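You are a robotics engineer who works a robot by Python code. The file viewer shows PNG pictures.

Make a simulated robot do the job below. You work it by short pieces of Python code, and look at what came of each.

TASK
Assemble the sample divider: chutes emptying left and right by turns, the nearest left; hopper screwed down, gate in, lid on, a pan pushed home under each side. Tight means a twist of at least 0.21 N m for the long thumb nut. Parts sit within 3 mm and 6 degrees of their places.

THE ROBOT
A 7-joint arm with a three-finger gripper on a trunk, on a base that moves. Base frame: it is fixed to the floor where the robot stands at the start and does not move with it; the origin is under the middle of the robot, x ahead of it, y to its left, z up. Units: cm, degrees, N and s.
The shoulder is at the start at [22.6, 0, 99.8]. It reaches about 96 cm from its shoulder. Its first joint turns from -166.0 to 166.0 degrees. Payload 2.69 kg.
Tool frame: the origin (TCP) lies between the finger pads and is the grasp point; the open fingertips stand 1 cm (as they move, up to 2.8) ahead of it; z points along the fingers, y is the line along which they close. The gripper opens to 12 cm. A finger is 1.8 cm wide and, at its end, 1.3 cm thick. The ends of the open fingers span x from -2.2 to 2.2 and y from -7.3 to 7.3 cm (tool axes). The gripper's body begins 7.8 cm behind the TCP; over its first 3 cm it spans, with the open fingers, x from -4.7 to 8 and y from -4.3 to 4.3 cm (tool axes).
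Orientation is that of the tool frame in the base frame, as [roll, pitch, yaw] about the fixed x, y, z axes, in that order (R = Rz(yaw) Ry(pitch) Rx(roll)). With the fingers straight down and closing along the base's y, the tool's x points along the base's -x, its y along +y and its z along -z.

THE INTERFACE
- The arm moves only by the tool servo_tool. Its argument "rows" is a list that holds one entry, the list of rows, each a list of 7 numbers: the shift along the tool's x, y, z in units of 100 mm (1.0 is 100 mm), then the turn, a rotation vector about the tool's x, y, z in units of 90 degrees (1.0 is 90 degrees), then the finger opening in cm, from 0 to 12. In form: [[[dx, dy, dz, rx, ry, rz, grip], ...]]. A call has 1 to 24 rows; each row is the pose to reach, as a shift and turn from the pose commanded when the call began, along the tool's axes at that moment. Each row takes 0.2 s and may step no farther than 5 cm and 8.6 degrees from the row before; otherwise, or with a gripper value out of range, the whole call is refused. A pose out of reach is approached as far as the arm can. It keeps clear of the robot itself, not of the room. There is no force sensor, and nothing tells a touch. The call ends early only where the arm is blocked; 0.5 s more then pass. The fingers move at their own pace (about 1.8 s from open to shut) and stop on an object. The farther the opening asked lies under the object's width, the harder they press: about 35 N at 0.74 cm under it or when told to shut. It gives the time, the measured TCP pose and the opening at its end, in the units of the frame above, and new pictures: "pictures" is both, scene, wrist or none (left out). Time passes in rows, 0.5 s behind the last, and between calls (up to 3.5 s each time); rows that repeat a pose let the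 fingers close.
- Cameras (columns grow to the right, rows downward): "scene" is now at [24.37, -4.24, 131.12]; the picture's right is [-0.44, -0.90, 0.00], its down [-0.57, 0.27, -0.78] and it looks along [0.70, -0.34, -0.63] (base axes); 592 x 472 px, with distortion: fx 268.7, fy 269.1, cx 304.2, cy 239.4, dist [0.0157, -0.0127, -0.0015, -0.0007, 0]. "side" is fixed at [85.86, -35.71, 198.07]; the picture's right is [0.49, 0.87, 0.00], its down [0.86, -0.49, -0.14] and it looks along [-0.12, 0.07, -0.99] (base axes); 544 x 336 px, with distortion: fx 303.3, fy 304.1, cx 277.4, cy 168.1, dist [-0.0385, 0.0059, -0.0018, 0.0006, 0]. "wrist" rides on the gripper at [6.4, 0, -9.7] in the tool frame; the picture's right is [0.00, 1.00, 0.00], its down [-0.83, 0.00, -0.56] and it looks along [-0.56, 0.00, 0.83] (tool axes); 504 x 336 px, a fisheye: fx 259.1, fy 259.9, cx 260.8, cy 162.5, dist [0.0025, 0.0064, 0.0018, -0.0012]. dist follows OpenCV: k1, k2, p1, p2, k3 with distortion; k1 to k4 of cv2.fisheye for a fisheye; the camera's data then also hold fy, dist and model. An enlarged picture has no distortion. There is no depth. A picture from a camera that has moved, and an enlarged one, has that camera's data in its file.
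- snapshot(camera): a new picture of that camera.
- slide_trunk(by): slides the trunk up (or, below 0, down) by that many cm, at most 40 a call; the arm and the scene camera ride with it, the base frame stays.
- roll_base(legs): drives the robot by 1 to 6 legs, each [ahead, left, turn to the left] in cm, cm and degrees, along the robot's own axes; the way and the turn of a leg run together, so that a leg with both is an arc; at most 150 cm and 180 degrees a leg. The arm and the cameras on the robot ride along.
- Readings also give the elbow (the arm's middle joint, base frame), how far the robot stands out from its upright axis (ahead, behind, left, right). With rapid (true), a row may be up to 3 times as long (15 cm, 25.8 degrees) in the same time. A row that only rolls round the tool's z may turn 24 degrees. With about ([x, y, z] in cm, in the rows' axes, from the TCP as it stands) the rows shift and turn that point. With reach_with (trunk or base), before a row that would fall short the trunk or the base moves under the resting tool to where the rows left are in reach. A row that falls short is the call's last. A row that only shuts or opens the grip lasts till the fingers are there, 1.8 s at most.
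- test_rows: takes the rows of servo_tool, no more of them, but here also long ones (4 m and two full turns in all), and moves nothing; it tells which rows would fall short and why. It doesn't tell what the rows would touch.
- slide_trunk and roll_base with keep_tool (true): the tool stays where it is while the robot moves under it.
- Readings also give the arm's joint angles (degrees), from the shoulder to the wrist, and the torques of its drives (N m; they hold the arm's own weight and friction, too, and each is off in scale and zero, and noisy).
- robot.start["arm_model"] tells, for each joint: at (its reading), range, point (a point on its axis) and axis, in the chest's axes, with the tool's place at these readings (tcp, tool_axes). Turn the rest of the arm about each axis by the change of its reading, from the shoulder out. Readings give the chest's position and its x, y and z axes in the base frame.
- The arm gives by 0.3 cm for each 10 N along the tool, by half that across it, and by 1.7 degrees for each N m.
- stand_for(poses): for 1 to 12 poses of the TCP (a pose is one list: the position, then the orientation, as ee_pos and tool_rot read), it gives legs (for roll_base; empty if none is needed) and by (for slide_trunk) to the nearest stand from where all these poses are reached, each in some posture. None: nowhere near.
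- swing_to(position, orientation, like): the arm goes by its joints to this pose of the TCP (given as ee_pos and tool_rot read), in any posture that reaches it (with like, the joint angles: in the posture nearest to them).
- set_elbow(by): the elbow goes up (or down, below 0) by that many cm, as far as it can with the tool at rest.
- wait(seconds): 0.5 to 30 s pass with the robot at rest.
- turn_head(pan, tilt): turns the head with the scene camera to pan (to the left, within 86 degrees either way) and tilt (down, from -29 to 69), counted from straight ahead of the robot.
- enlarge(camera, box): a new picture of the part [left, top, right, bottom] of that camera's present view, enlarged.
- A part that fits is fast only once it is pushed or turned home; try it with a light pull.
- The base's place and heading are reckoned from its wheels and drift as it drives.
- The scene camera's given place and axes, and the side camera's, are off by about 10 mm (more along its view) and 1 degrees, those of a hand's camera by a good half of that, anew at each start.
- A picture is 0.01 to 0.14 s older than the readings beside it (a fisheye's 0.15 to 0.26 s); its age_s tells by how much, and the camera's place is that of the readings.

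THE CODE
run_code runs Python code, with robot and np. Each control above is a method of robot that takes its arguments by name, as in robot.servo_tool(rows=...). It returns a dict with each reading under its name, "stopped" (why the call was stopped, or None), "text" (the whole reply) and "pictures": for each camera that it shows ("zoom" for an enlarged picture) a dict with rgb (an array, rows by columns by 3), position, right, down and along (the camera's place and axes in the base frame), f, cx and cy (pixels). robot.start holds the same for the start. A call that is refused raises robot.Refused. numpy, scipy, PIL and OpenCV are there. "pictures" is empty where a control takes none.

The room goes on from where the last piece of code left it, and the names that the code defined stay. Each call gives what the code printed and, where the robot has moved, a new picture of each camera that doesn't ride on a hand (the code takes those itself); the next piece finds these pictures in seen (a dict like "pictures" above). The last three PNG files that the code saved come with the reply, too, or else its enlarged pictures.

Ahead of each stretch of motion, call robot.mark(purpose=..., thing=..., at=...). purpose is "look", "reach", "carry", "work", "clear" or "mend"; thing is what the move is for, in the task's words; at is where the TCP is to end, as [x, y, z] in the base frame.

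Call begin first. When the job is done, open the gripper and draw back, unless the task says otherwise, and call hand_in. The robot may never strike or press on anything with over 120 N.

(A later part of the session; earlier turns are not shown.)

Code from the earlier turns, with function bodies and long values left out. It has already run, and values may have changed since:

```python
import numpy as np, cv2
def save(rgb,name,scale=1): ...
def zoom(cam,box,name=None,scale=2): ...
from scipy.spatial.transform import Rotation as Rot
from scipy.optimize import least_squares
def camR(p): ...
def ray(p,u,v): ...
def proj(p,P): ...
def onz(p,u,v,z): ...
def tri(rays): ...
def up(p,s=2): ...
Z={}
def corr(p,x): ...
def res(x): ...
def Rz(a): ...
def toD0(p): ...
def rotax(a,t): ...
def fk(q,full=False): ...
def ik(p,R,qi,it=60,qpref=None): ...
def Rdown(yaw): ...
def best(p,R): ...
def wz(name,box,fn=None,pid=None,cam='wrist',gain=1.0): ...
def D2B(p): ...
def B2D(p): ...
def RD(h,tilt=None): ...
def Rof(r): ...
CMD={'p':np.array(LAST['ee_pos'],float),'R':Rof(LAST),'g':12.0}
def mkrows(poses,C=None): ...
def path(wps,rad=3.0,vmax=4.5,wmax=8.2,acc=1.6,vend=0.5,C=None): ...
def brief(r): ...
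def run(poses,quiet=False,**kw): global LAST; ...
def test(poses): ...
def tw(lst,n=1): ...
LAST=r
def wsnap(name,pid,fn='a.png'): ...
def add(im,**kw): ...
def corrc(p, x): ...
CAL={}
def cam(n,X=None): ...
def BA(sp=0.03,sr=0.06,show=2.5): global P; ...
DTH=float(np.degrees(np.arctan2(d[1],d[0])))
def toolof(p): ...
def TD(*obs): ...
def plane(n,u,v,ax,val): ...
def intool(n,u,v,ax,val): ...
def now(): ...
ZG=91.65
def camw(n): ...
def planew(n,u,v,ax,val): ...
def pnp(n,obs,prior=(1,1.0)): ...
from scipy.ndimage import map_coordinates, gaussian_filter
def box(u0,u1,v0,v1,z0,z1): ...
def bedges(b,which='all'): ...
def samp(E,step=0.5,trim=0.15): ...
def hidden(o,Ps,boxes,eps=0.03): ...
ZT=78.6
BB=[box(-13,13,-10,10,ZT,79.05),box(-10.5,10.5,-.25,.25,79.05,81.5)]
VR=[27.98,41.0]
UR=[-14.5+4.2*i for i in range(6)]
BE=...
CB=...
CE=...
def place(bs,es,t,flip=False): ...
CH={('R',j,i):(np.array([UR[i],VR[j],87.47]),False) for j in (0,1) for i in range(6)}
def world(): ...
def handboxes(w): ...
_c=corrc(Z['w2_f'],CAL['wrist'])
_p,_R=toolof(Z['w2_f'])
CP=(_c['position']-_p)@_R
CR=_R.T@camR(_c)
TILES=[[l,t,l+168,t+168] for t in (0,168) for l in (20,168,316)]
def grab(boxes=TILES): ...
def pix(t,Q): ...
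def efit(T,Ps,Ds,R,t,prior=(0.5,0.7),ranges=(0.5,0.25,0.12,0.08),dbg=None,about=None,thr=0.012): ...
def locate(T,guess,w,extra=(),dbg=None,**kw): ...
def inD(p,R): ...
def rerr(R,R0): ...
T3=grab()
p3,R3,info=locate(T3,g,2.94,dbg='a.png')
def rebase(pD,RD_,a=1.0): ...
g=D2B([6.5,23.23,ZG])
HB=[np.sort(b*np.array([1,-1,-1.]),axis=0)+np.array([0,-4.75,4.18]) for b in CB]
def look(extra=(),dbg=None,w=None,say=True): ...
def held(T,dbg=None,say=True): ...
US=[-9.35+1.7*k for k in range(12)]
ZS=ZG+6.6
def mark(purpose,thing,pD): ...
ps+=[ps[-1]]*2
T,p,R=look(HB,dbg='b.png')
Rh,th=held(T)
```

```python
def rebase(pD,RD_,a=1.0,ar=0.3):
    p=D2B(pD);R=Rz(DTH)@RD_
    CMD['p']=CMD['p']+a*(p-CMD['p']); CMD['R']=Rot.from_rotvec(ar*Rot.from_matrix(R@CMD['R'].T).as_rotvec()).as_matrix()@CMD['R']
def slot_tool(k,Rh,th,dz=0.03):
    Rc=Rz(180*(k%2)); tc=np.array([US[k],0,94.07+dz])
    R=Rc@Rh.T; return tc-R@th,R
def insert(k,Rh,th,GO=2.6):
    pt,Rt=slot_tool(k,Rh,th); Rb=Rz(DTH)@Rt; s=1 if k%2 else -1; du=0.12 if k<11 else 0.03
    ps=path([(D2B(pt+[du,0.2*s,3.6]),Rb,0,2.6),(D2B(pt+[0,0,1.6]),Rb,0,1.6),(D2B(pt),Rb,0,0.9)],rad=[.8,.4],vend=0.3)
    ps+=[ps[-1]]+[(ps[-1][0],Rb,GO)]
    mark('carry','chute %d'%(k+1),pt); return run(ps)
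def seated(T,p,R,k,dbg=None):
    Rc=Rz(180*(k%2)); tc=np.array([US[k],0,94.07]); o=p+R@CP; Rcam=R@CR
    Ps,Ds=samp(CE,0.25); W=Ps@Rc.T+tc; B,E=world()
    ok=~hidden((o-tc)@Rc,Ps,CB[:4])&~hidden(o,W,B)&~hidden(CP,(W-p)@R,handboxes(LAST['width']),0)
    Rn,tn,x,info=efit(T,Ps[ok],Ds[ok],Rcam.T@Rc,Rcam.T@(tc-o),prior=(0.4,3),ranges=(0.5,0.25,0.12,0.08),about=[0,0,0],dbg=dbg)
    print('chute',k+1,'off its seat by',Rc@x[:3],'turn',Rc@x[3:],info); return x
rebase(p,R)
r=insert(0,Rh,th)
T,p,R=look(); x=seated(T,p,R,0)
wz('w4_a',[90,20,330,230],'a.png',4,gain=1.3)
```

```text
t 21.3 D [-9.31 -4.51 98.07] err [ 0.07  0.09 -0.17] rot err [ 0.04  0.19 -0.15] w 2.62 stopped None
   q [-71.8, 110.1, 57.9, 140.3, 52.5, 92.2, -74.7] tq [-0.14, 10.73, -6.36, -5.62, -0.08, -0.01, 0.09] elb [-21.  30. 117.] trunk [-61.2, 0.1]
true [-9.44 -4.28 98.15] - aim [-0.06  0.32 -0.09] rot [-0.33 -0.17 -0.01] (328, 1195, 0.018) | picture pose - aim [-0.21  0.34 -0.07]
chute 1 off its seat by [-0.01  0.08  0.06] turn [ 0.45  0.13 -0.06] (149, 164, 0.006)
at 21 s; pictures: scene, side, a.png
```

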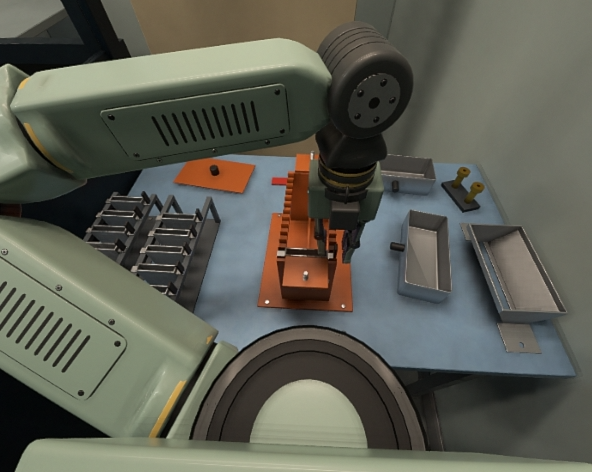

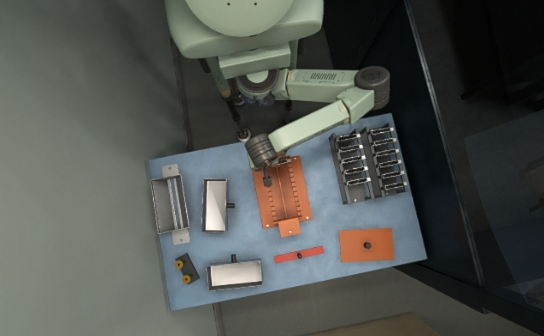

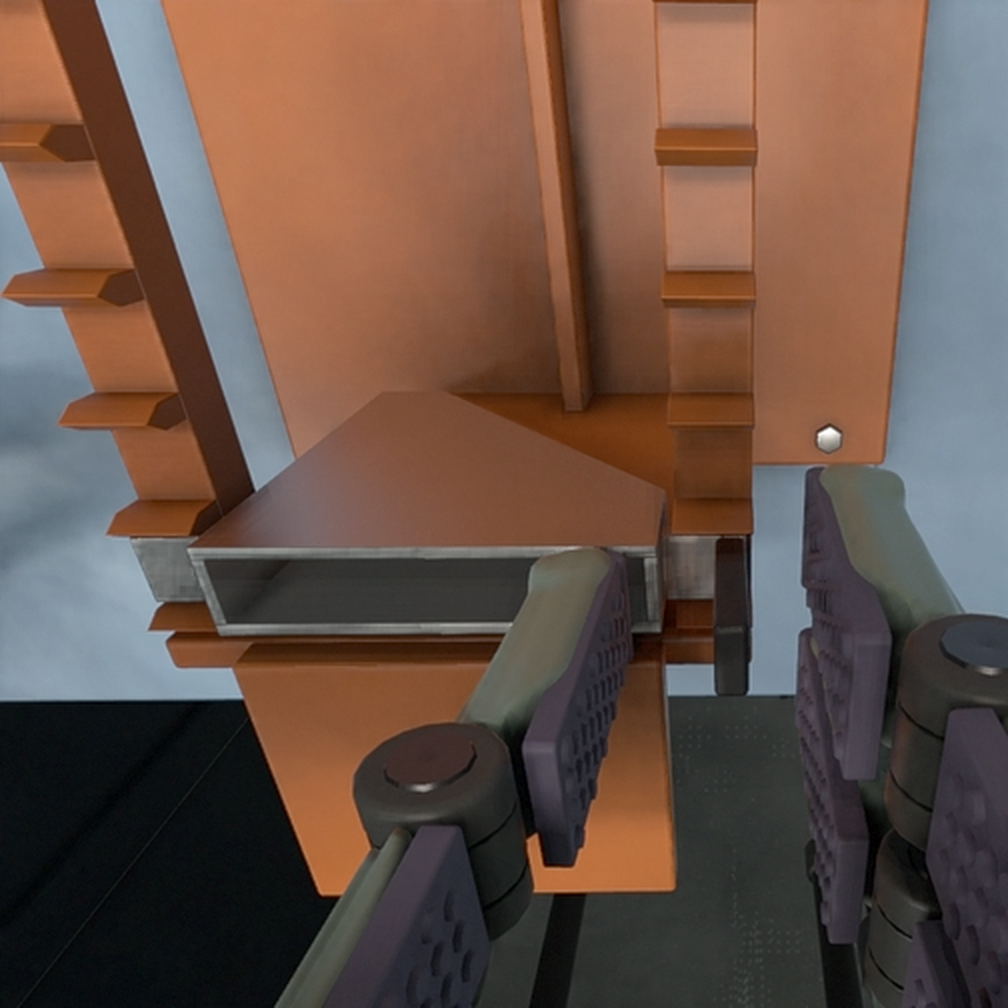

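```python
CH[('S',0)]=(np.array([US[0],0,94.07]),False)
BB+= [box(s_*14.5-.4,s_*14.5+.4,-.4,.4,95.5,97.45) for s_ in (-1,1)]
def bdist(Q,B):
    return min(np.linalg.norm(np.maximum(np.maximum(b[0]-Q,Q-b[1]),0),axis=1).min() for b in B)
CPTS=samp(CE+bedges(CB[2]),0.4,0.0)[0]@np.diag([1,-1,-1.])+np.array([0,-4.75,4.18])
def tips(w): return samp(bedges(box(-.9,.9,-w/2-1.3,-w/2,0,2.55))+bedges(box(-2.2,2.2,w/2,w/2+1.3,0,2.55)),0.4,0.0)[0]
def clearance(ps,heldpts=None,B=None):
    B=B or world()[0]; out=[]; prev=(CMD['p'],CMD['R'])
    for p,R,g in ps:
        m=9
        for a in (.33,.66,1):
            pp=prev[0]+a*(p-prev[0]); RR=Rot.from_rotvec(a*Rot.from_matrix(R@prev[1].T).as_rotvec()).as_matrix()@prev[1]
            pD,RD_=inD(pp,RR); Q=(tips(g) if heldpts is None else heldpts)@RD_.T+pD; m=min(m,bdist(Q,B))
        out.append(round(float(m),1)); prev=(p,R)
    return out
def ok(ps):
    for c in range(0,len(ps),24):
        st=max(1,int(np.ceil(len(ps)/24))); t=robot.test_rows(rows=[mkrows(ps[::-1][::st][::-1])])['text']
        if 'every row is in reach' not in t: raise RuntimeError(t)
        break
GO=2.6
def head():
    R=Rz(-DTH)@CMD['R']; return np.degrees(np.arctan2(R[1,0],R[0,0]))
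def to_tab(j,i,k,zh=94.6):
    c=B2D(CMD['p']); t=np.array([UR[i],VR[j]-4.75,ZG]); turned=abs(head())>90
    mark('reach','chute %d'%(k+1),t); wp=[]
    if c[2]<101: wp.append((D2B([c[0],c[1],102.3]),RD(180 if turned else 0),GO,3))
    if turned:
        m=(c+t)/2; wp+=[(D2B([m[0],m[1],102.3]),RD(272),GO),(D2B([t[0],t[1],zh]),RD(360),GO)]; rad=[1.5,6][-(len(wp)-1):]
    else:
        wp+=[(D2B([t[0]*.85+c[0]*.15,t[1]-5,101.5]),RD(0),GO),(D2B([t[0],t[1],zh]),RD(0),GO)]; rad=[1.5,4][-(len(wp)-1):]
    ps=path(wp,rad=rad,wmax=8.45,vend=0.8 if turned else .5,acc=2.5 if turned else 1.6)
    if len(ps)<24: ps+=[ps[-1]]
    cl=clearance(ps); print(len(ps),cl); ok(ps); assert min(cl[2:])>=0.6
    return run(ps)
def pick(j,i,k):
    t=np.array([UR[i],VR[j]-4.75,ZG]); del CH[('R',j,i)]
    ps=path([(D2B(t+[0,0,1.5]),RD(0),GO,1.5),(D2B(t),RD(0),2.2,1.2)],rad=.5); ps+=[ps[-1],(ps[-1][0],RD(0),0.0)]
    return t,ps
r=to_tab(0,4,1)
T,p,R=look()
```

```text
12 [0.5, 0.9, 2.0, 3.0, 4.2, 4.7, 6.4, 7.3, 4.2, 2.1, 1.6, 1.6]
t 24.0 D [ 2.41 23.25 94.54] err [ 0.11  0.02 -0.06] rot err [ 0.3  -0.   -0.11] w 2.62 stopped None
   q [-90.3, 101.9, 75.8, 111.6, 73.7, 98.6, -23.3] tq [-0.64, 15.7, -9.46, -1.83, 0.08, -0.14, 0.01] elb [-31.  34. 112.] trunk [-61.2, 0.1]
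true [ 2.23 23.38 94.64] - aim [-0.07  0.15  0.04] rot [-0.15 -0.07 -0.06] (794, 1113, 0.022) | picture pose - aim [-0.22  0.17  0.08]
at 24 s; pictures: scene, side, 132_zoom.png, 133_zoom.png, 134_zoom.png
```

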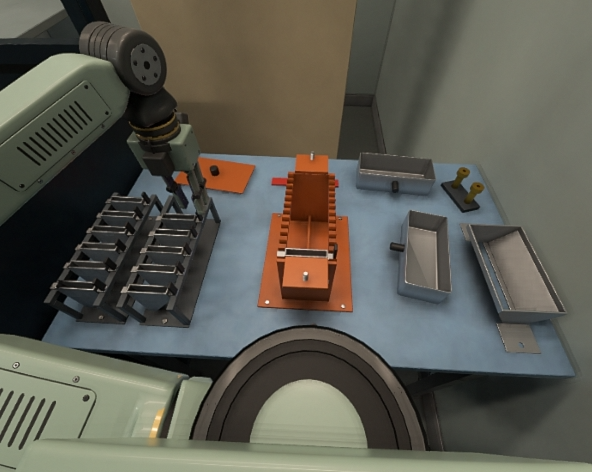

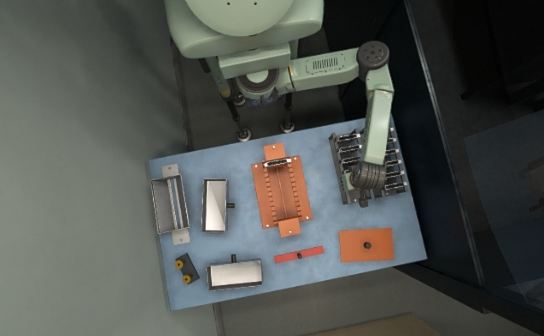

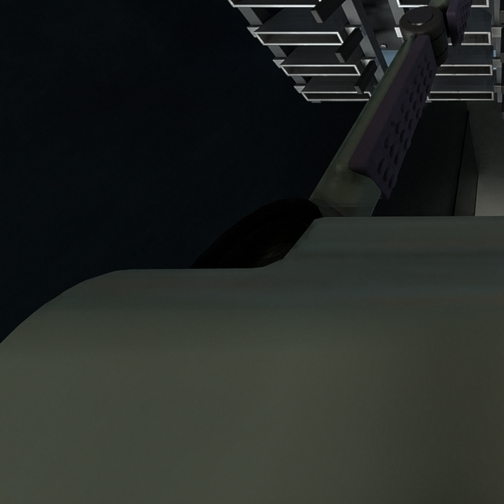

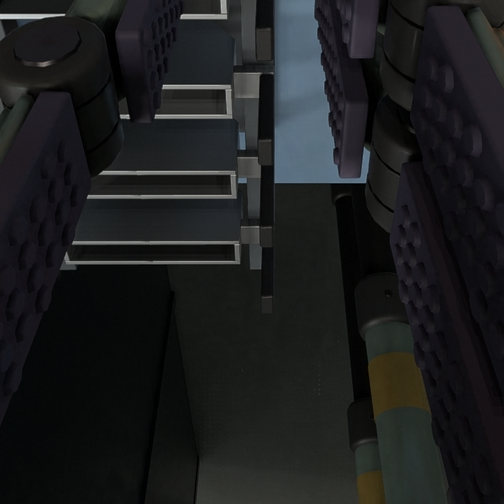

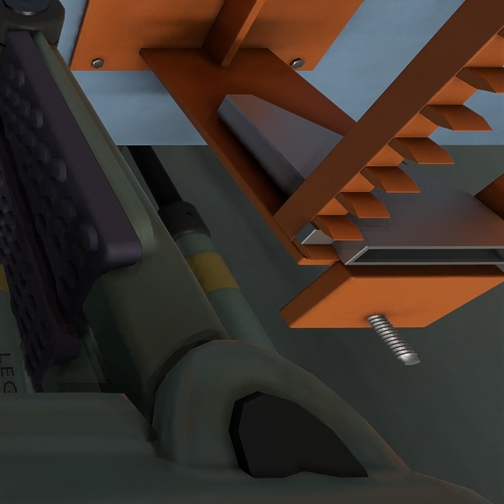

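```python
def fetch(j,i,k):
    t=np.array([UR[i],VR[j]-4.65,ZG]); CH.pop(('R',j,i),None); turn=k%2; s=1 if turn else -1
    ps=path([(D2B(t+[0,0,1.5]),RD(0),GO,1.5),(D2B(t),RD(0),2.2,1.2)],rad=.5); ps+=[ps[-1],(ps[-1][0],RD(0),0.0)]
    C=dict(p=ps[-1][0],R=RD(0),g=0.0); du=0.6 if k<11 else 0.1
    hv=np.array([US[k]+du,5.4*s,107.6]); top=110.4
    if turn:
        p2=path([(D2B(t+[0,-.25,13.3]),RD(0),0,3.5)],C=C,vend=0.8); C=dict(p=p2[-1][0],R=RD(0),g=0.0)
        m=(t+hv)/2
        p3=path([(D2B([m[0],m[1],top]),RD(270),0),(D2B([hv[0],hv[1],top]),RD(180),0)],rad=6,wmax=8.45,vend=1.2,acc=3,C=C)
        allp=[p2,p3]
    else:
        p2=path([(D2B(t+[0,-.25,13.3]),RD(0),0,3.5),(D2B([(t[0]+hv[0])/2,10,top]),RD(0),0),(D2B([hv[0],hv[1],top]),RD(0),0),(D2B(hv),RD(0),0)],rad=[2.5,5,1.3],C=C); p2+=[p2[-1]]
        allp=[p2]
    sv=dict(CMD); CMD.update(p=ps[-1][0],R=RD(0)); cl=clearance(sum(allp,[]),CPTS); CMD.update(sv)
    print(len(ps),[len(a) for a in allp],cl); ok(ps+sum(allp,[]))
    r=run(ps,quiet=True); print('grip',r['width']); assert 0.4<r['width']<0.7
    mark('carry','chute %d'%(k+1),[US[k],4.75*s,ZS])
    if turn:
        run(allp[0],quiet=True); return run(allp[1])
    return run(allp[0])
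def peek(name='a.png',box=[90,0,420,260],gain=1.3,scale=1.3):
    z=robot.enlarge(camera='wrist',box=box)['pictures']['zoom']; save(255*(z['rgb']/255.)**(1/gain),name,scale)
rebase(p,R,0.5,0.2)
r=fetch(0,4,1)
T,p,R=look(HB); Rh,th=held(T); peek()
```

```text
5 [6, 23] [0.3, 0.3, 0.3, 0.4, 2.7, 4.3, 5.2, 5.7, 6.4, 6.8, 6.9, 7.1, 7.5, 8.1, 8.9, 9.0, 9.0, 8.4, 6.8, 5.4, 4.3, 3.8, 3.8, 3.8, 3.9, 4.1, 4.3, 2.9, 2.1]
grip 0.51
t 32.7 D [ -6.86   5.26 110.11] err [ 0.19 -0.14 -0.29] rot err [ 0.2  -0.   -0.01] w 0.51 stopped None
   q [-82.1, 111.5, 47.2, 121.8, 46.6, 110.1, 124.3] tq [-0.09, 10.92, -6.38, -5.73, -0.1, 0.02, 0.04] elb [-28.  31. 119.] trunk [-61.2, 0.1]
true [ -6.82   5.4  110.33] - aim [ 0.23 -0.   -0.07] rot [0.49 0.27 0.58] (879, 923, 0.028) | picture pose - aim [ 0.14 -0.15 -0.09]
held: tab shift [ 0.05 -0.15 -0.07] turn [ 0.86  0.41 -0.35] (157, 170, 0.006)
at 33 s; pictures: scene, side, a.png
```

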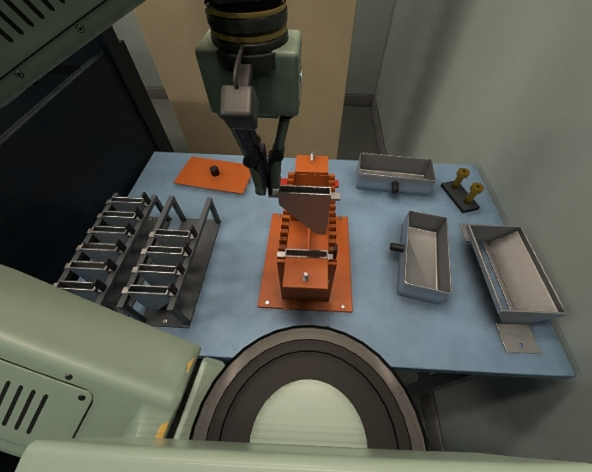

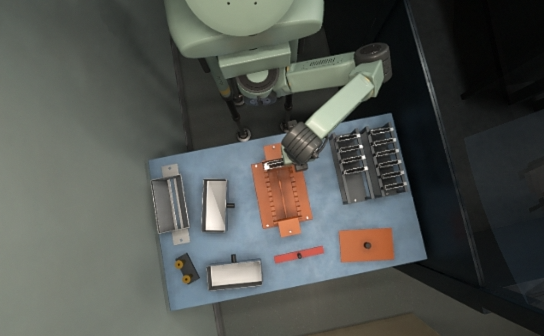

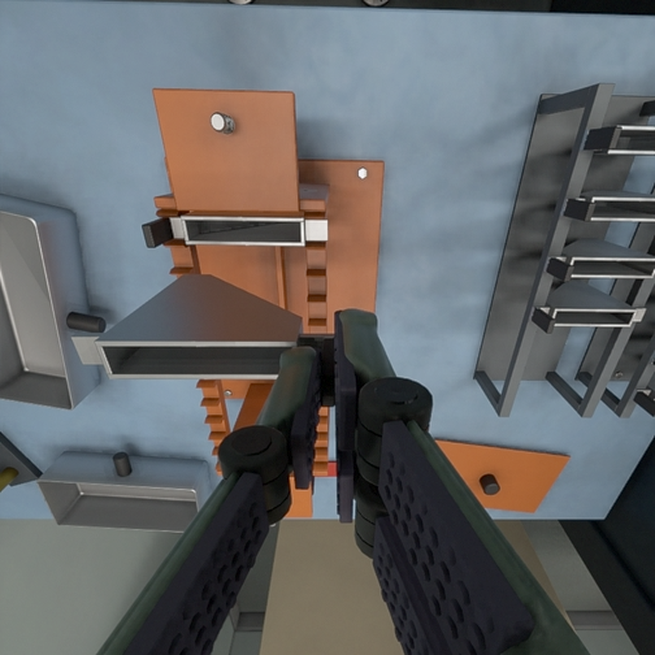

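```python
def insert(k,Rh,th,p,R,yaw_ok=True,a=0.7):
    c=inD(CMD['p'],CMD['R']); e=a*(p-c[0]); er=rerr(R,c[1])
    if not yaw_ok: er[2]=0.1
    pt,Rt=slot_tool(k,Rh,th,dz=0.05); pt=pt-e; Rt=Rot.from_rotvec(-np.radians(er)).as_matrix()@Rt
    Rb=Rz(DTH)@Rt; s=1 if k%2 else -1; du=0.12 if k<11 else 0.06
    wp=[(D2B(pt+[du,0.2*s,3.6]),Rb,0,2.6),(D2B(pt+[0,0,1.6]),Rb,0,1.6),(D2B(pt),Rb,0,0.9)]
    if k==11: wp=[(D2B(pt+[0.1,0.6*s,9.8]),Rb,0,2)]+wp
    ps=path(wp,rad=[.5,.8,.4][-(len(wp)-1):],vend=0.3)
    ps+=[ps[-1]]+[(ps[-1][0],Rb,GO)]
    mark('carry','chute %d'%(k+1),pt); r=run(ps)
    T,p,R=look(); x=seated(T,p,R,k)
    CH[('S',k)]=(np.array([US[k],0,94.07]),bool(k%2))
    return x
x=insert(1,Rh,th,p,R,False); peek(box=[90,20,330,230])
```

```text
t 35.2 D [-7.58  4.73 98.21] err [ 0.17  0.15 -0.21] rot err [ 0.23  0.06 -0.26] w 2.59 stopped None
   q [-84.1, 104.1, 58.8, 137.3, 57.3, 99.8, 120.7] tq [-0.18, 10.82, -6.99, -4.62, 0.0, 0.03, 0.06] elb [-28.  33. 114.] trunk [-61.2, 0.1]
true [-7.6   4.64 98.34] - aim [ 0.14  0.06 -0.08] rot [ 0.36  0.15 -0.28] (764, 1003, 0.024) | picture pose - aim [ 0.07 -0.07 -0.03]
chute 2 off its seat by [-0.06  0.04  0.03] turn [-0.39 -1.69 -0.05] (68, 59, 0.005)
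at 35 s; pictures: scene, side, a.png
```

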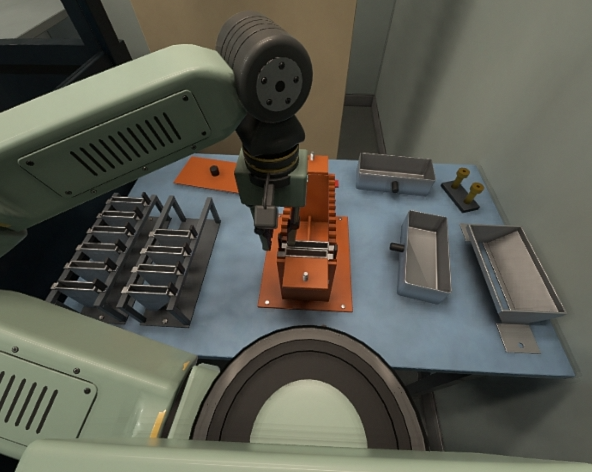

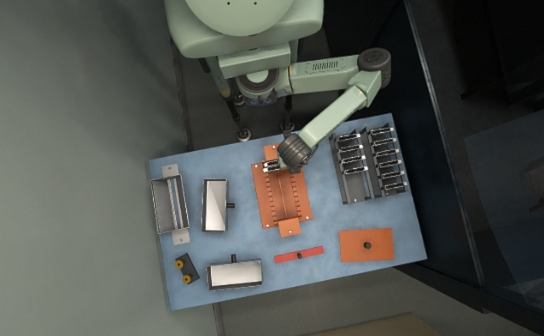

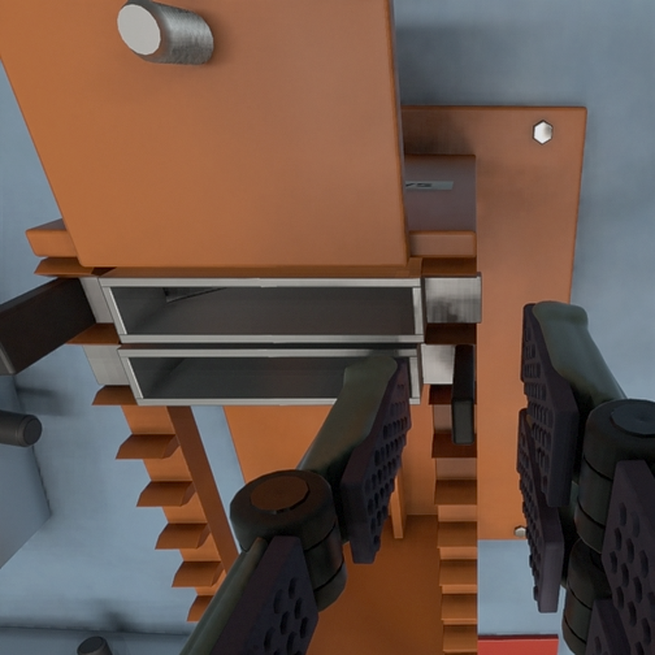

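```python
def to_tab(j,i,k,zh=94.6):
    c=B2D(CMD['p']); t=np.array([UR[i],VR[j]-4.65,ZG]); turned=abs(head())>90
    mark('reach','chute %d'%(k+1),t); wp=[]
    if turned:
        if c[2]<101: run(path([(D2B([c[0],c[1],102.0]),RD(180),GO,3)],vend=.8),quiet=True); c=B2D(CMD['p'])
        m=(c+t)/2; ps=path([(D2B([m[0],m[1],102.0]),RD(270),GO),(D2B([t[0],t[1],zh]),RD(360),GO)],rad=6,wmax=8.45,vend=1.2,acc=3)
    else:
        if c[2]<101: wp.append((D2B([c[0],c[1],102.3]),RD(0),GO,3))
        wp+=[(D2B([t[0]*.85+c[0]*.15,t[1]-5,101.5]),RD(0),GO),(D2B([t[0],t[1],zh]),RD(0),GO)]
        ps=path(wp,rad=[1.5,4][-(len(wp)-1):])
    if len(ps)<24: ps+=[ps[-1]]
    cl=clearance(ps); print(len(ps),min(cl[2:])); ok(ps); assert min(cl[2:])>=0.6,cl
    return run(ps)
def insert(k,Rh,th,p,R,yaw_ok=True,a=0.7):
    c=inD(CMD['p'],CMD['R']); e=a*(p-c[0]); er=rerr(R,c[1])
    if not yaw_ok: er[2]=-0.1
    pt,Rt=slot_tool(k,Rh,th,dz=0.05); pt=pt-e; Rt=Rot.from_rotvec(-np.radians(er)).as_matrix()@Rt
    Rb=Rz(DTH)@Rt; s=1 if k%2 else -1; du=0.12 if k<11 else 0.06
    wp=[(D2B(pt+[du,0.2*s,3.6]),Rb,0,2.6),(D2B(pt+[0,0,1.6]),Rb,0,1.6),(D2B(pt),Rb,0,0.9)]
    if k==11: wp=[(D2B(pt+[0.1,0.6*s,9.8]),Rb,0,2)]+wp
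    ps=path(wp,rad=[.5,.8,.4][-(len(wp)-1):],vend=0.3)
    ps+=[ps[-1]]+[(ps[-1][0],Rb,GO)]
    if k%2: ps+=path([(D2B([pt[0],pt[1],102.0]),RD(180),GO,3)],C=dict(p=ps[-1][0],R=Rb,g=GO))+[(D2B([pt[0],pt[1],102.0]),RD(180),GO)]
    mark('carry','chute %d'%(k+1),pt); r=run(ps)
    T,p,R=look(); x=seated(T,p,R,k)
    CH[('S',k)]=(np.array([US[k],0,94.07]),bool(k%2))
    return x
r=to_tab(0,3,2); T,p,R=look(); rebase(p,R,0.5,0)
assert np.abs(p-B2D(CMD['p'])).max()<0.25
r=fetch(0,3,2)
T,p,R=look(HB); Rh,th=held(T); peek()
```

```text
24 1.5
Traceback (most recent call last):
  File "code36", line 29, in <module>
    r=to_tab(0,3,2); T,p,R=look(); rebase(p,R,0.5,0)
  File "code36", line 13, in to_tab
    cl=clearance(ps); print(len(ps),min(cl[2:])); ok(ps); assert min(cl[2:])>=0.6,cl
                                                  ~~^^^^
  File "code33", line 20, in ok
    if 'every row is in reach' not in t: raise RuntimeError(t)
                                         ^^^^^^^^^^^^^^^^^^^^^
RuntimeError: would fall short: row 23, 24 (row 23: joint 6, 7 at its end (1 is at the shoulder); short by 0.3 cm and 159.0 degrees; another posture of the arm reaches the last pose; with reach_with the robot looks for a place from which the rows are in reach)
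at 36 s; pictures: scene, side
```

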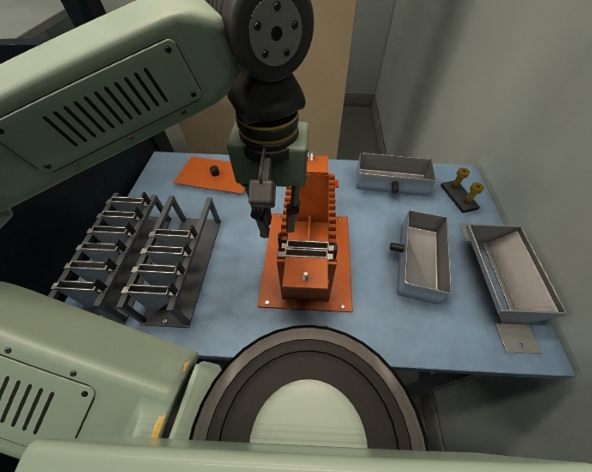

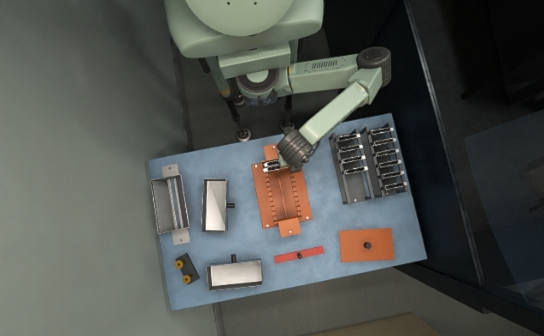

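```python
def mkrows(poses,C=None):
    C=C or CMD; rows=[]; prev=np.zeros(3)
    for p,R,g in poses:
        d=C['R'].T@(p-C['p'])/10; rv=np.degrees(Rot.from_matrix(C['R'].T@R).as_rotvec()); n=np.linalg.norm(rv)
        if n>20: rv=min([rv+k*360*rv/n for k in (-1,0,1)],key=lambda a:np.linalg.norm(a-prev))
        prev=rv; rows.append([float(a) for a in np.r_[d,rv/90,g]])
    return rows
r=to_tab(0,3,2); T,p,R=look(); rebase(p,R,0.5,0)
assert np.abs(p-B2D(CMD['p'])).max()<0.25
r=fetch(0,3,2)
T,p,R=look(HB); Rh,th=held(T); peek()
```

```text
24 1.5
t 41.4 D [-1.85 23.41 94.44] err [ 0.05  0.08 -0.16] rot err [ 0.1   0.2  -0.11] w 2.59 stopped None
   q [-99.0, 109.0, 78.1, 118.0, 67.7, 91.3, -20.4] tq [0.27, 14.28, -8.96, -3.2, 0.07, -0.06, 0.11] elb [-37.  33. 116.] trunk [-61.2, 0.1]
true [-2.07 23.38 94.59] - aim [-0.17  0.05 -0.01] rot [-0.13 -0.   -1.28] (734, 1240, 0.026) | picture pose - aim [-0.18  0.17 -0.12]
5 [14] [0.3, 0.3, 0.3, 0.9, 3.9, 5.0, 5.3, 7.1, 6.0, 2.8, 1.5, 1.3, 0.9, 0.9]
grip 0.53
t 46.5 D [ -5.17  -5.56 107.5 ] err [ 0.18 -0.16 -0.1 ] rot err [ 0.2   0.1  -0.31] w 0.53 stopped None
   q [-64.3, 115.3, 52.8, 123.4, 47.5, 103.0, -71.8] tq [0.11, 11.03, -6.51, -5.43, 0.03, -0.09, 0.09] elb [-18.  26. 121.] trunk [-61.2, 0.1]
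true [ -5.27  -5.3  107.7 ] - aim [0.08 0.1  0.1 ] rot [-0.1   0.13 -0.28] (575, 1113, 0.023) | picture pose - aim [-0.01  0.   -0.03]
held: tab shift [-0.04 -0.17  0.11] turn [ 1.08  0.18 -0.1 ] (156, 170, 0.009)
at 47 s; pictures: scene, side, a.png
```

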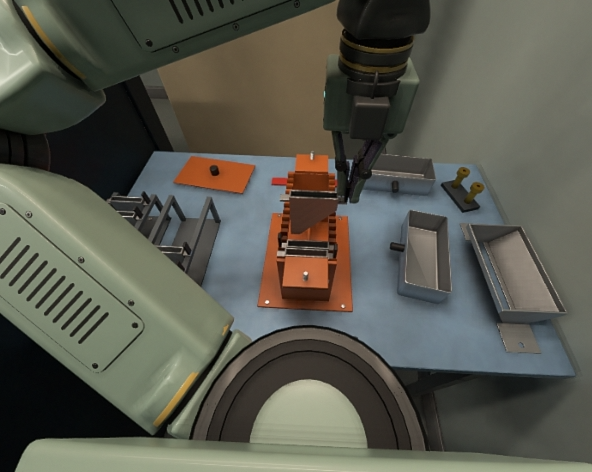

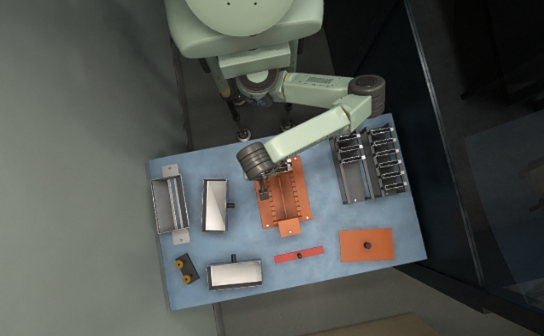

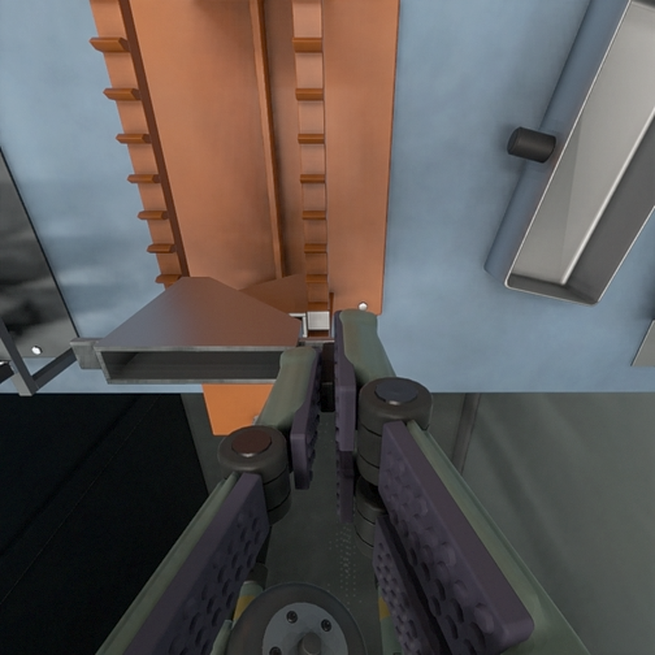

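```python
def check_seat(x): assert np.abs(x[:3]).max()<0.25 and np.abs(x[[3,5]]).max()<2 and abs(x[4])<4,x
def cycle(j,i,k):
    print('--- chute',k+1)
    r=to_tab(j,i,k); T,p,R=look(); assert np.abs(p-B2D(CMD['p'])).max()<0.45; rebase(p,R,0.5,0)
    r=fetch(j,i,k)
    T,p,R=look(HB); Rh,th=held(T)
    assert np.abs(p-B2D(CMD['p'])).max()<0.45 and np.abs(th-[0,-4.75,4.18]).max()<0.45 and np.abs(rerr(Rh,np.diag([1,-1,-1.]))).max()<2.5
    x=insert(k,Rh,th,p,R,k%2==0); check_seat(x)
x=insert(2,Rh,th,p,R); check_seat(x)
cycle(0,2,3); peek(box=[90,20,330,230])
```

```text
t 48.8 D [-5.76 -4.64 97.89] err [ 0.22 -0.02 -0.23] rot err [ 0.18  0.01 -0.08] w 2.59 stopped None
   q [-67.1, 107.9, 62.0, 135.7, 57.6, 94.4, -74.3] tq [-0.43, 10.55, -7.62, -4.59, 0.03, -0.14, 0.09] elb [-19.  29. 116.] trunk [-61.2, 0.1]
true [-5.83 -4.55 98.04] - aim [ 0.15  0.07 -0.08] rot [-0.07 -0.29  0.07] (473, 1224, 0.026) | picture pose - aim [ 0.05 -0.04 -0.08]
chute 3 off its seat by [0.08 0.06 0.07] turn [0.52 0.14 0.38] (132, 164, 0.006)
--- chute 4
12 1.5
t 51.4 D [-5.83 23.24 94.64] err [ 0.27 -0.09  0.04] rot err [ 0.2   0.2  -0.11] w 2.59 stopped None
   q [-104.3, 103.0, 72.6, 123.9, 69.5, 96.9, -22.1] tq [-0.26, 13.64, -9.05, -2.5, 0.04, -0.14, -0.03] elb [-40.  34. 113.] trunk [-61.2, 0.1]
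true [-6.05 23.3  94.83] - aim [ 0.05 -0.03  0.23] rot [-0.04 -0.05 -0.18] (641, 1313, 0.027) | picture pose - aim [0.02 0.09 0.2 ]
5 [6, 23] [0.3, 0.3, 0.3, 0.4, 2.7, 4.3, 5.2, 5.8, 6.8, 7.4, 7.5, 7.9, 8.4, 8.9, 9.0, 9.0, 9.0, 8.4, 6.8, 5.3, 4.3, 3.8, 3.8, 3.8, 3.8, 4.1, 3.7, 2.7, 2.1]
grip 0.5
t 60.0 D [ -3.48   5.33 110.31] err [ 0.17 -0.07 -0.09] rot err [ 0.4  -0.   -0.21] w 0.5 stopped None
   q [-77.3, 111.8, 50.6, 117.0, 50.4, 111.1, 125.5] tq [-0.04, 12.48, -7.3, -4.75, 0.09, 0.05, 0.14] elb [-25.  30. 119.] trunk [-61.2, 0.1]
true [ -3.65   5.4  110.3 ] - aim [ 0.  -0.  -0.1] rot [0.28 0.01 0.14] (865, 1053, 0.028) | picture pose - aim [ 0.1  -0.18 -0.12]
held: tab shift [-0.09 -0.15 -0.01] turn [ 0.73  0.3  -1.43] (158, 170, 0.006)
t 63.4 D [ -4.18   4.7  101.71] err [ 0.15  0.12 -0.29] rot err [0.4  0.1  0.09] w 2.62 stopped None
   q [-78.6, 105.7, 57.7, 128.5, 56.9, 104.0, 122.1] tq [-0.08, 12.48, -8.14, -4.73, -0.06, 0.09, 0.09] elb [-25.  32. 115.] trunk [-61.2, 0.1]
true [ -4.08   4.65 101.49] - aim [ 0.25  0.07 -0.51] rot [0.33 0.52 0.23] (858, 1142, 0.022) | picture pose - aim [ 0.13 -0.1  -0.03]
chute 4 off its seat by [0.07 0.07 0.08] turn [-0.23 -1.9  -0.13] (83, 71, 0.004)
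at 63 s; pictures: scene, side, a.png
```

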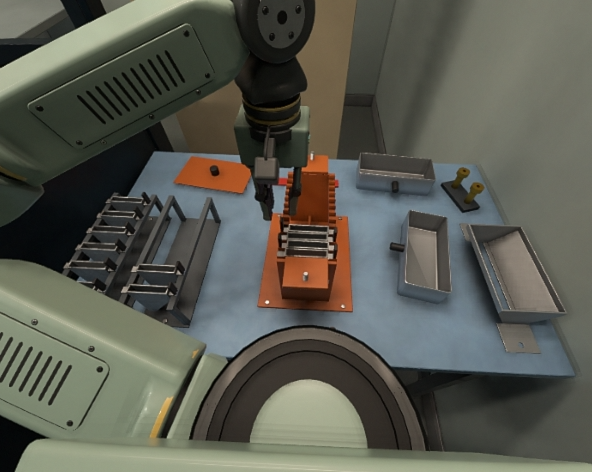

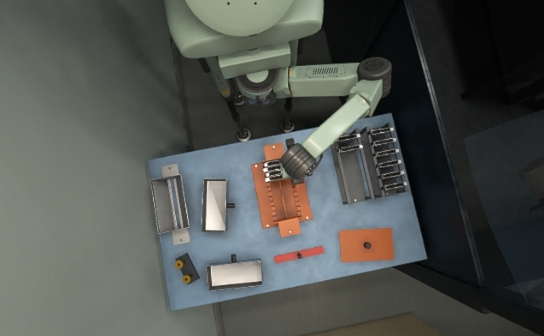

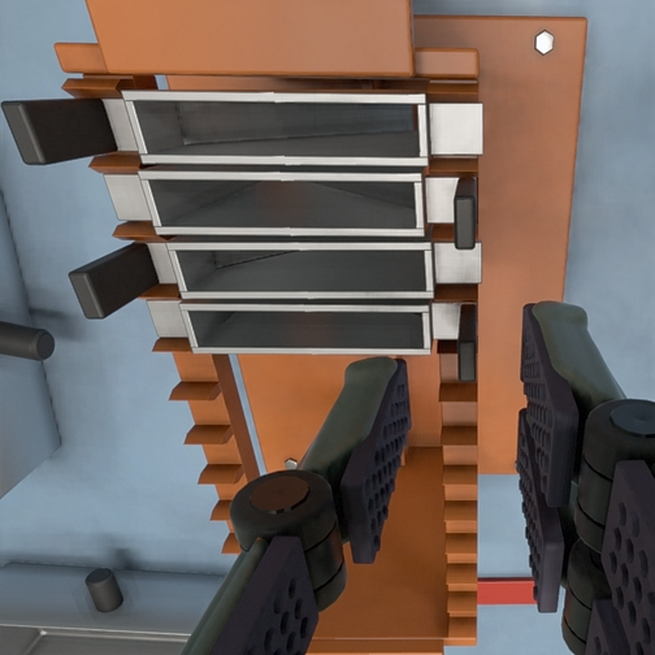

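```python
cycle(0,1,4); cycle(0,0,5); peek(box=[90,0,330,210])
```

```text
--- chute 5
24 1.5
t 68.3 D [-10.1   23.37  94.42] err [ 0.2   0.04 -0.18] rot err [0.4  0.2  0.19] w 2.62 stopped None
   q [-114.0, 109.3, 73.2, 129.4, 64.9, 90.5, -17.9] tq [-0.09, 11.89, -7.91, -3.48, 0.02, -0.09, 0.11] elb [-45.  31. 116.] trunk [-61.2, 0.1]
true [-10.04  23.15  94.56] - aim [ 0.26 -0.18 -0.04] rot [ 0.09  2.17 -0.35] (218, 1355, 0.036) | picture pose - aim [-0.1  -0.01 -0.17]
5 [14] [0.3, 0.3, 0.3, 1.1, 4.2, 6.1, 7.2, 8.8, 5.6, 2.3, 1.0, 0.9, 0.9, 0.9]
grip 0.54
t 73.5 D [ -1.98  -5.58 107.13] err [-0.03 -0.18 -0.47] rot err [0.3  0.   0.09] w 0.54 stopped None
   q [-63.1, 117.6, 57.8, 119.0, 49.9, 101.2, -67.3] tq [-0.06, 11.78, -7.53, -5.87, -0.02, 0.01, 0.05] elb [-18.  25. 122.] trunk [-61.2, 0.1]
true [ -2.28  -5.2  107.25] - aim [-0.33  0.2  -0.35] rot [-0.01 -0.12 -0.16] (569, 1023, 0.032) | picture pose - aim [-0.31 -0.07 -0.34]
held: tab shift [-0.02 -0.37  0.35] turn [ 1.2   0.32 -2.4 ] (142, 170, 0.017)
t 75.8 D [-2.31 -4.54 97.68] err [ 0.01 -0.05 -0.51] rot err [ 0.38  0.39 -0.27] w 2.58 stopped None
   q [-65.9, 110.8, 66.6, 130.3, 58.8, 92.4, -71.1] tq [0.08, 11.79, -7.89, -4.21, -0.02, -0.07, -0.02] elb [-18.  28. 118.] trunk [-61.2, 0.1]
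true [-2.46 -4.26 97.92] - aim [-0.14  0.23 -0.27] rot [-0.03  0.41 -0.09] (461, 1006, 0.03) | picture pose - aim [-0.26  0.12 -0.33]
chute 5 off its seat by [0.09 0.06 0.35] turn [-0.42 -0.03  0.78] (129, 167, 0.015)
Traceback (most recent call last):
  File "code39", line 2, in <module>
    cycle(0,1,4); cycle(0,0,5); peek(box=[90,0,330,210])
    ~~~~~^^^^^^^
  File "code38", line 9, in cycle
    x=insert(k,Rh,th,p,R,k%2==0); check_seat(x)
                                  ~~~~~~~~~~^^^
  File "code38", line 2, in check_seat
    def check_seat(x): assert np.abs(x[:3]).max()<0.25 and np.abs(x[[3,5]]).max()<2 and abs(x[4])<4,x
                              ^^^^^^^^^^^^^^^^^^^^^^^^^^^^^^^^^^^^^^^^^^^^^^^^^^^^^^^^^^^^^^^^^^^^^
AssertionError: [ 0.09  0.06  0.35 -0.42 -0.03  0.78]
at 76 s; pictures: scene, side, 234_zoom.png, 235_zoom.png, 236_zoom.png
```

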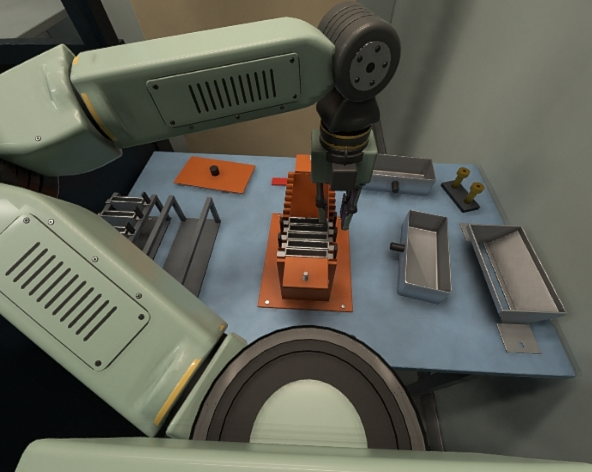

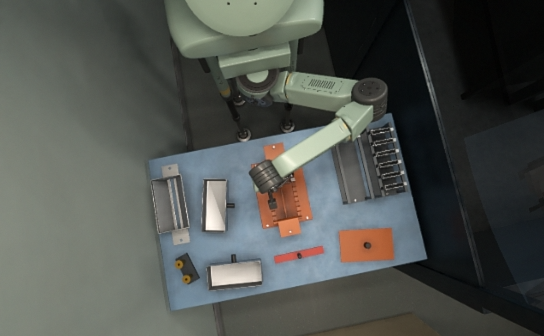

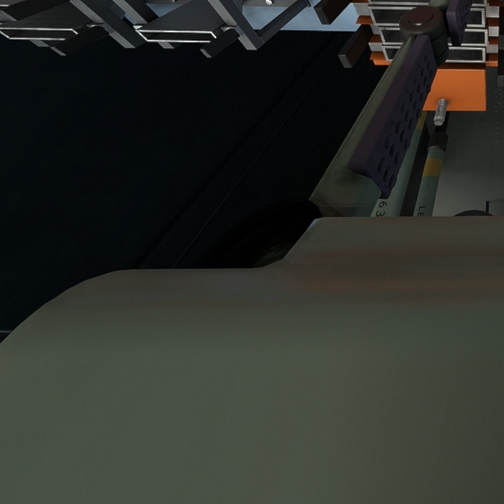

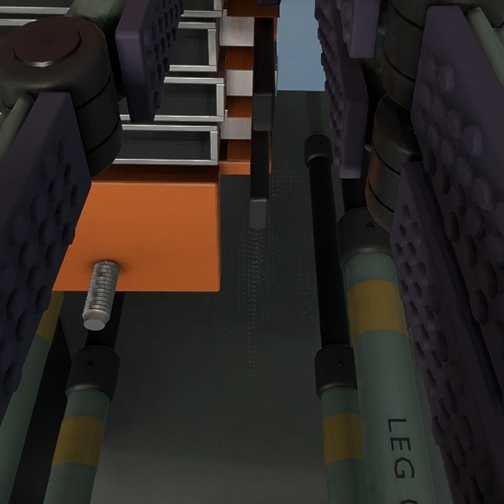

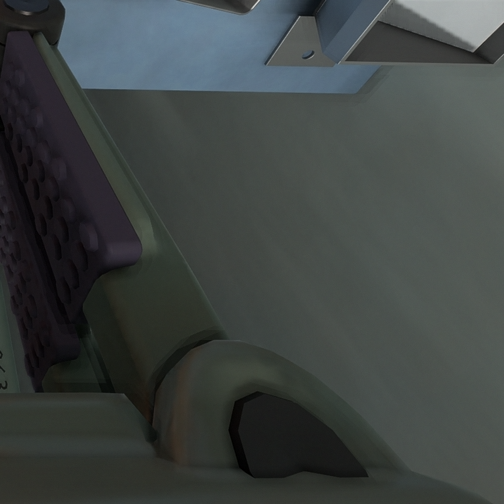

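```python
wz('w5_a',[100,50,320,230],'a.png',5,gain=1.3)
wz('s5',[270,205,350,270],'b.png',5,cam='scene',gain=1.2)
T,p,R=look(); x=seated(T,p,R,4,dbg='c.png')
```

```text
true [-2.48 -4.27 97.91] - aim [-0.16  0.22 -0.27] rot [-0.    0.37 -0.11] (479, 1003, 0.029) | picture pose - aim [-0.26  0.12 -0.33]
chute 5 off its seat by [0.07 0.06 0.34] turn [-0.39 -0.06  0.61] (127, 133, 0.013)
at 76 s; pictures: a.png, b.png, c.png
```

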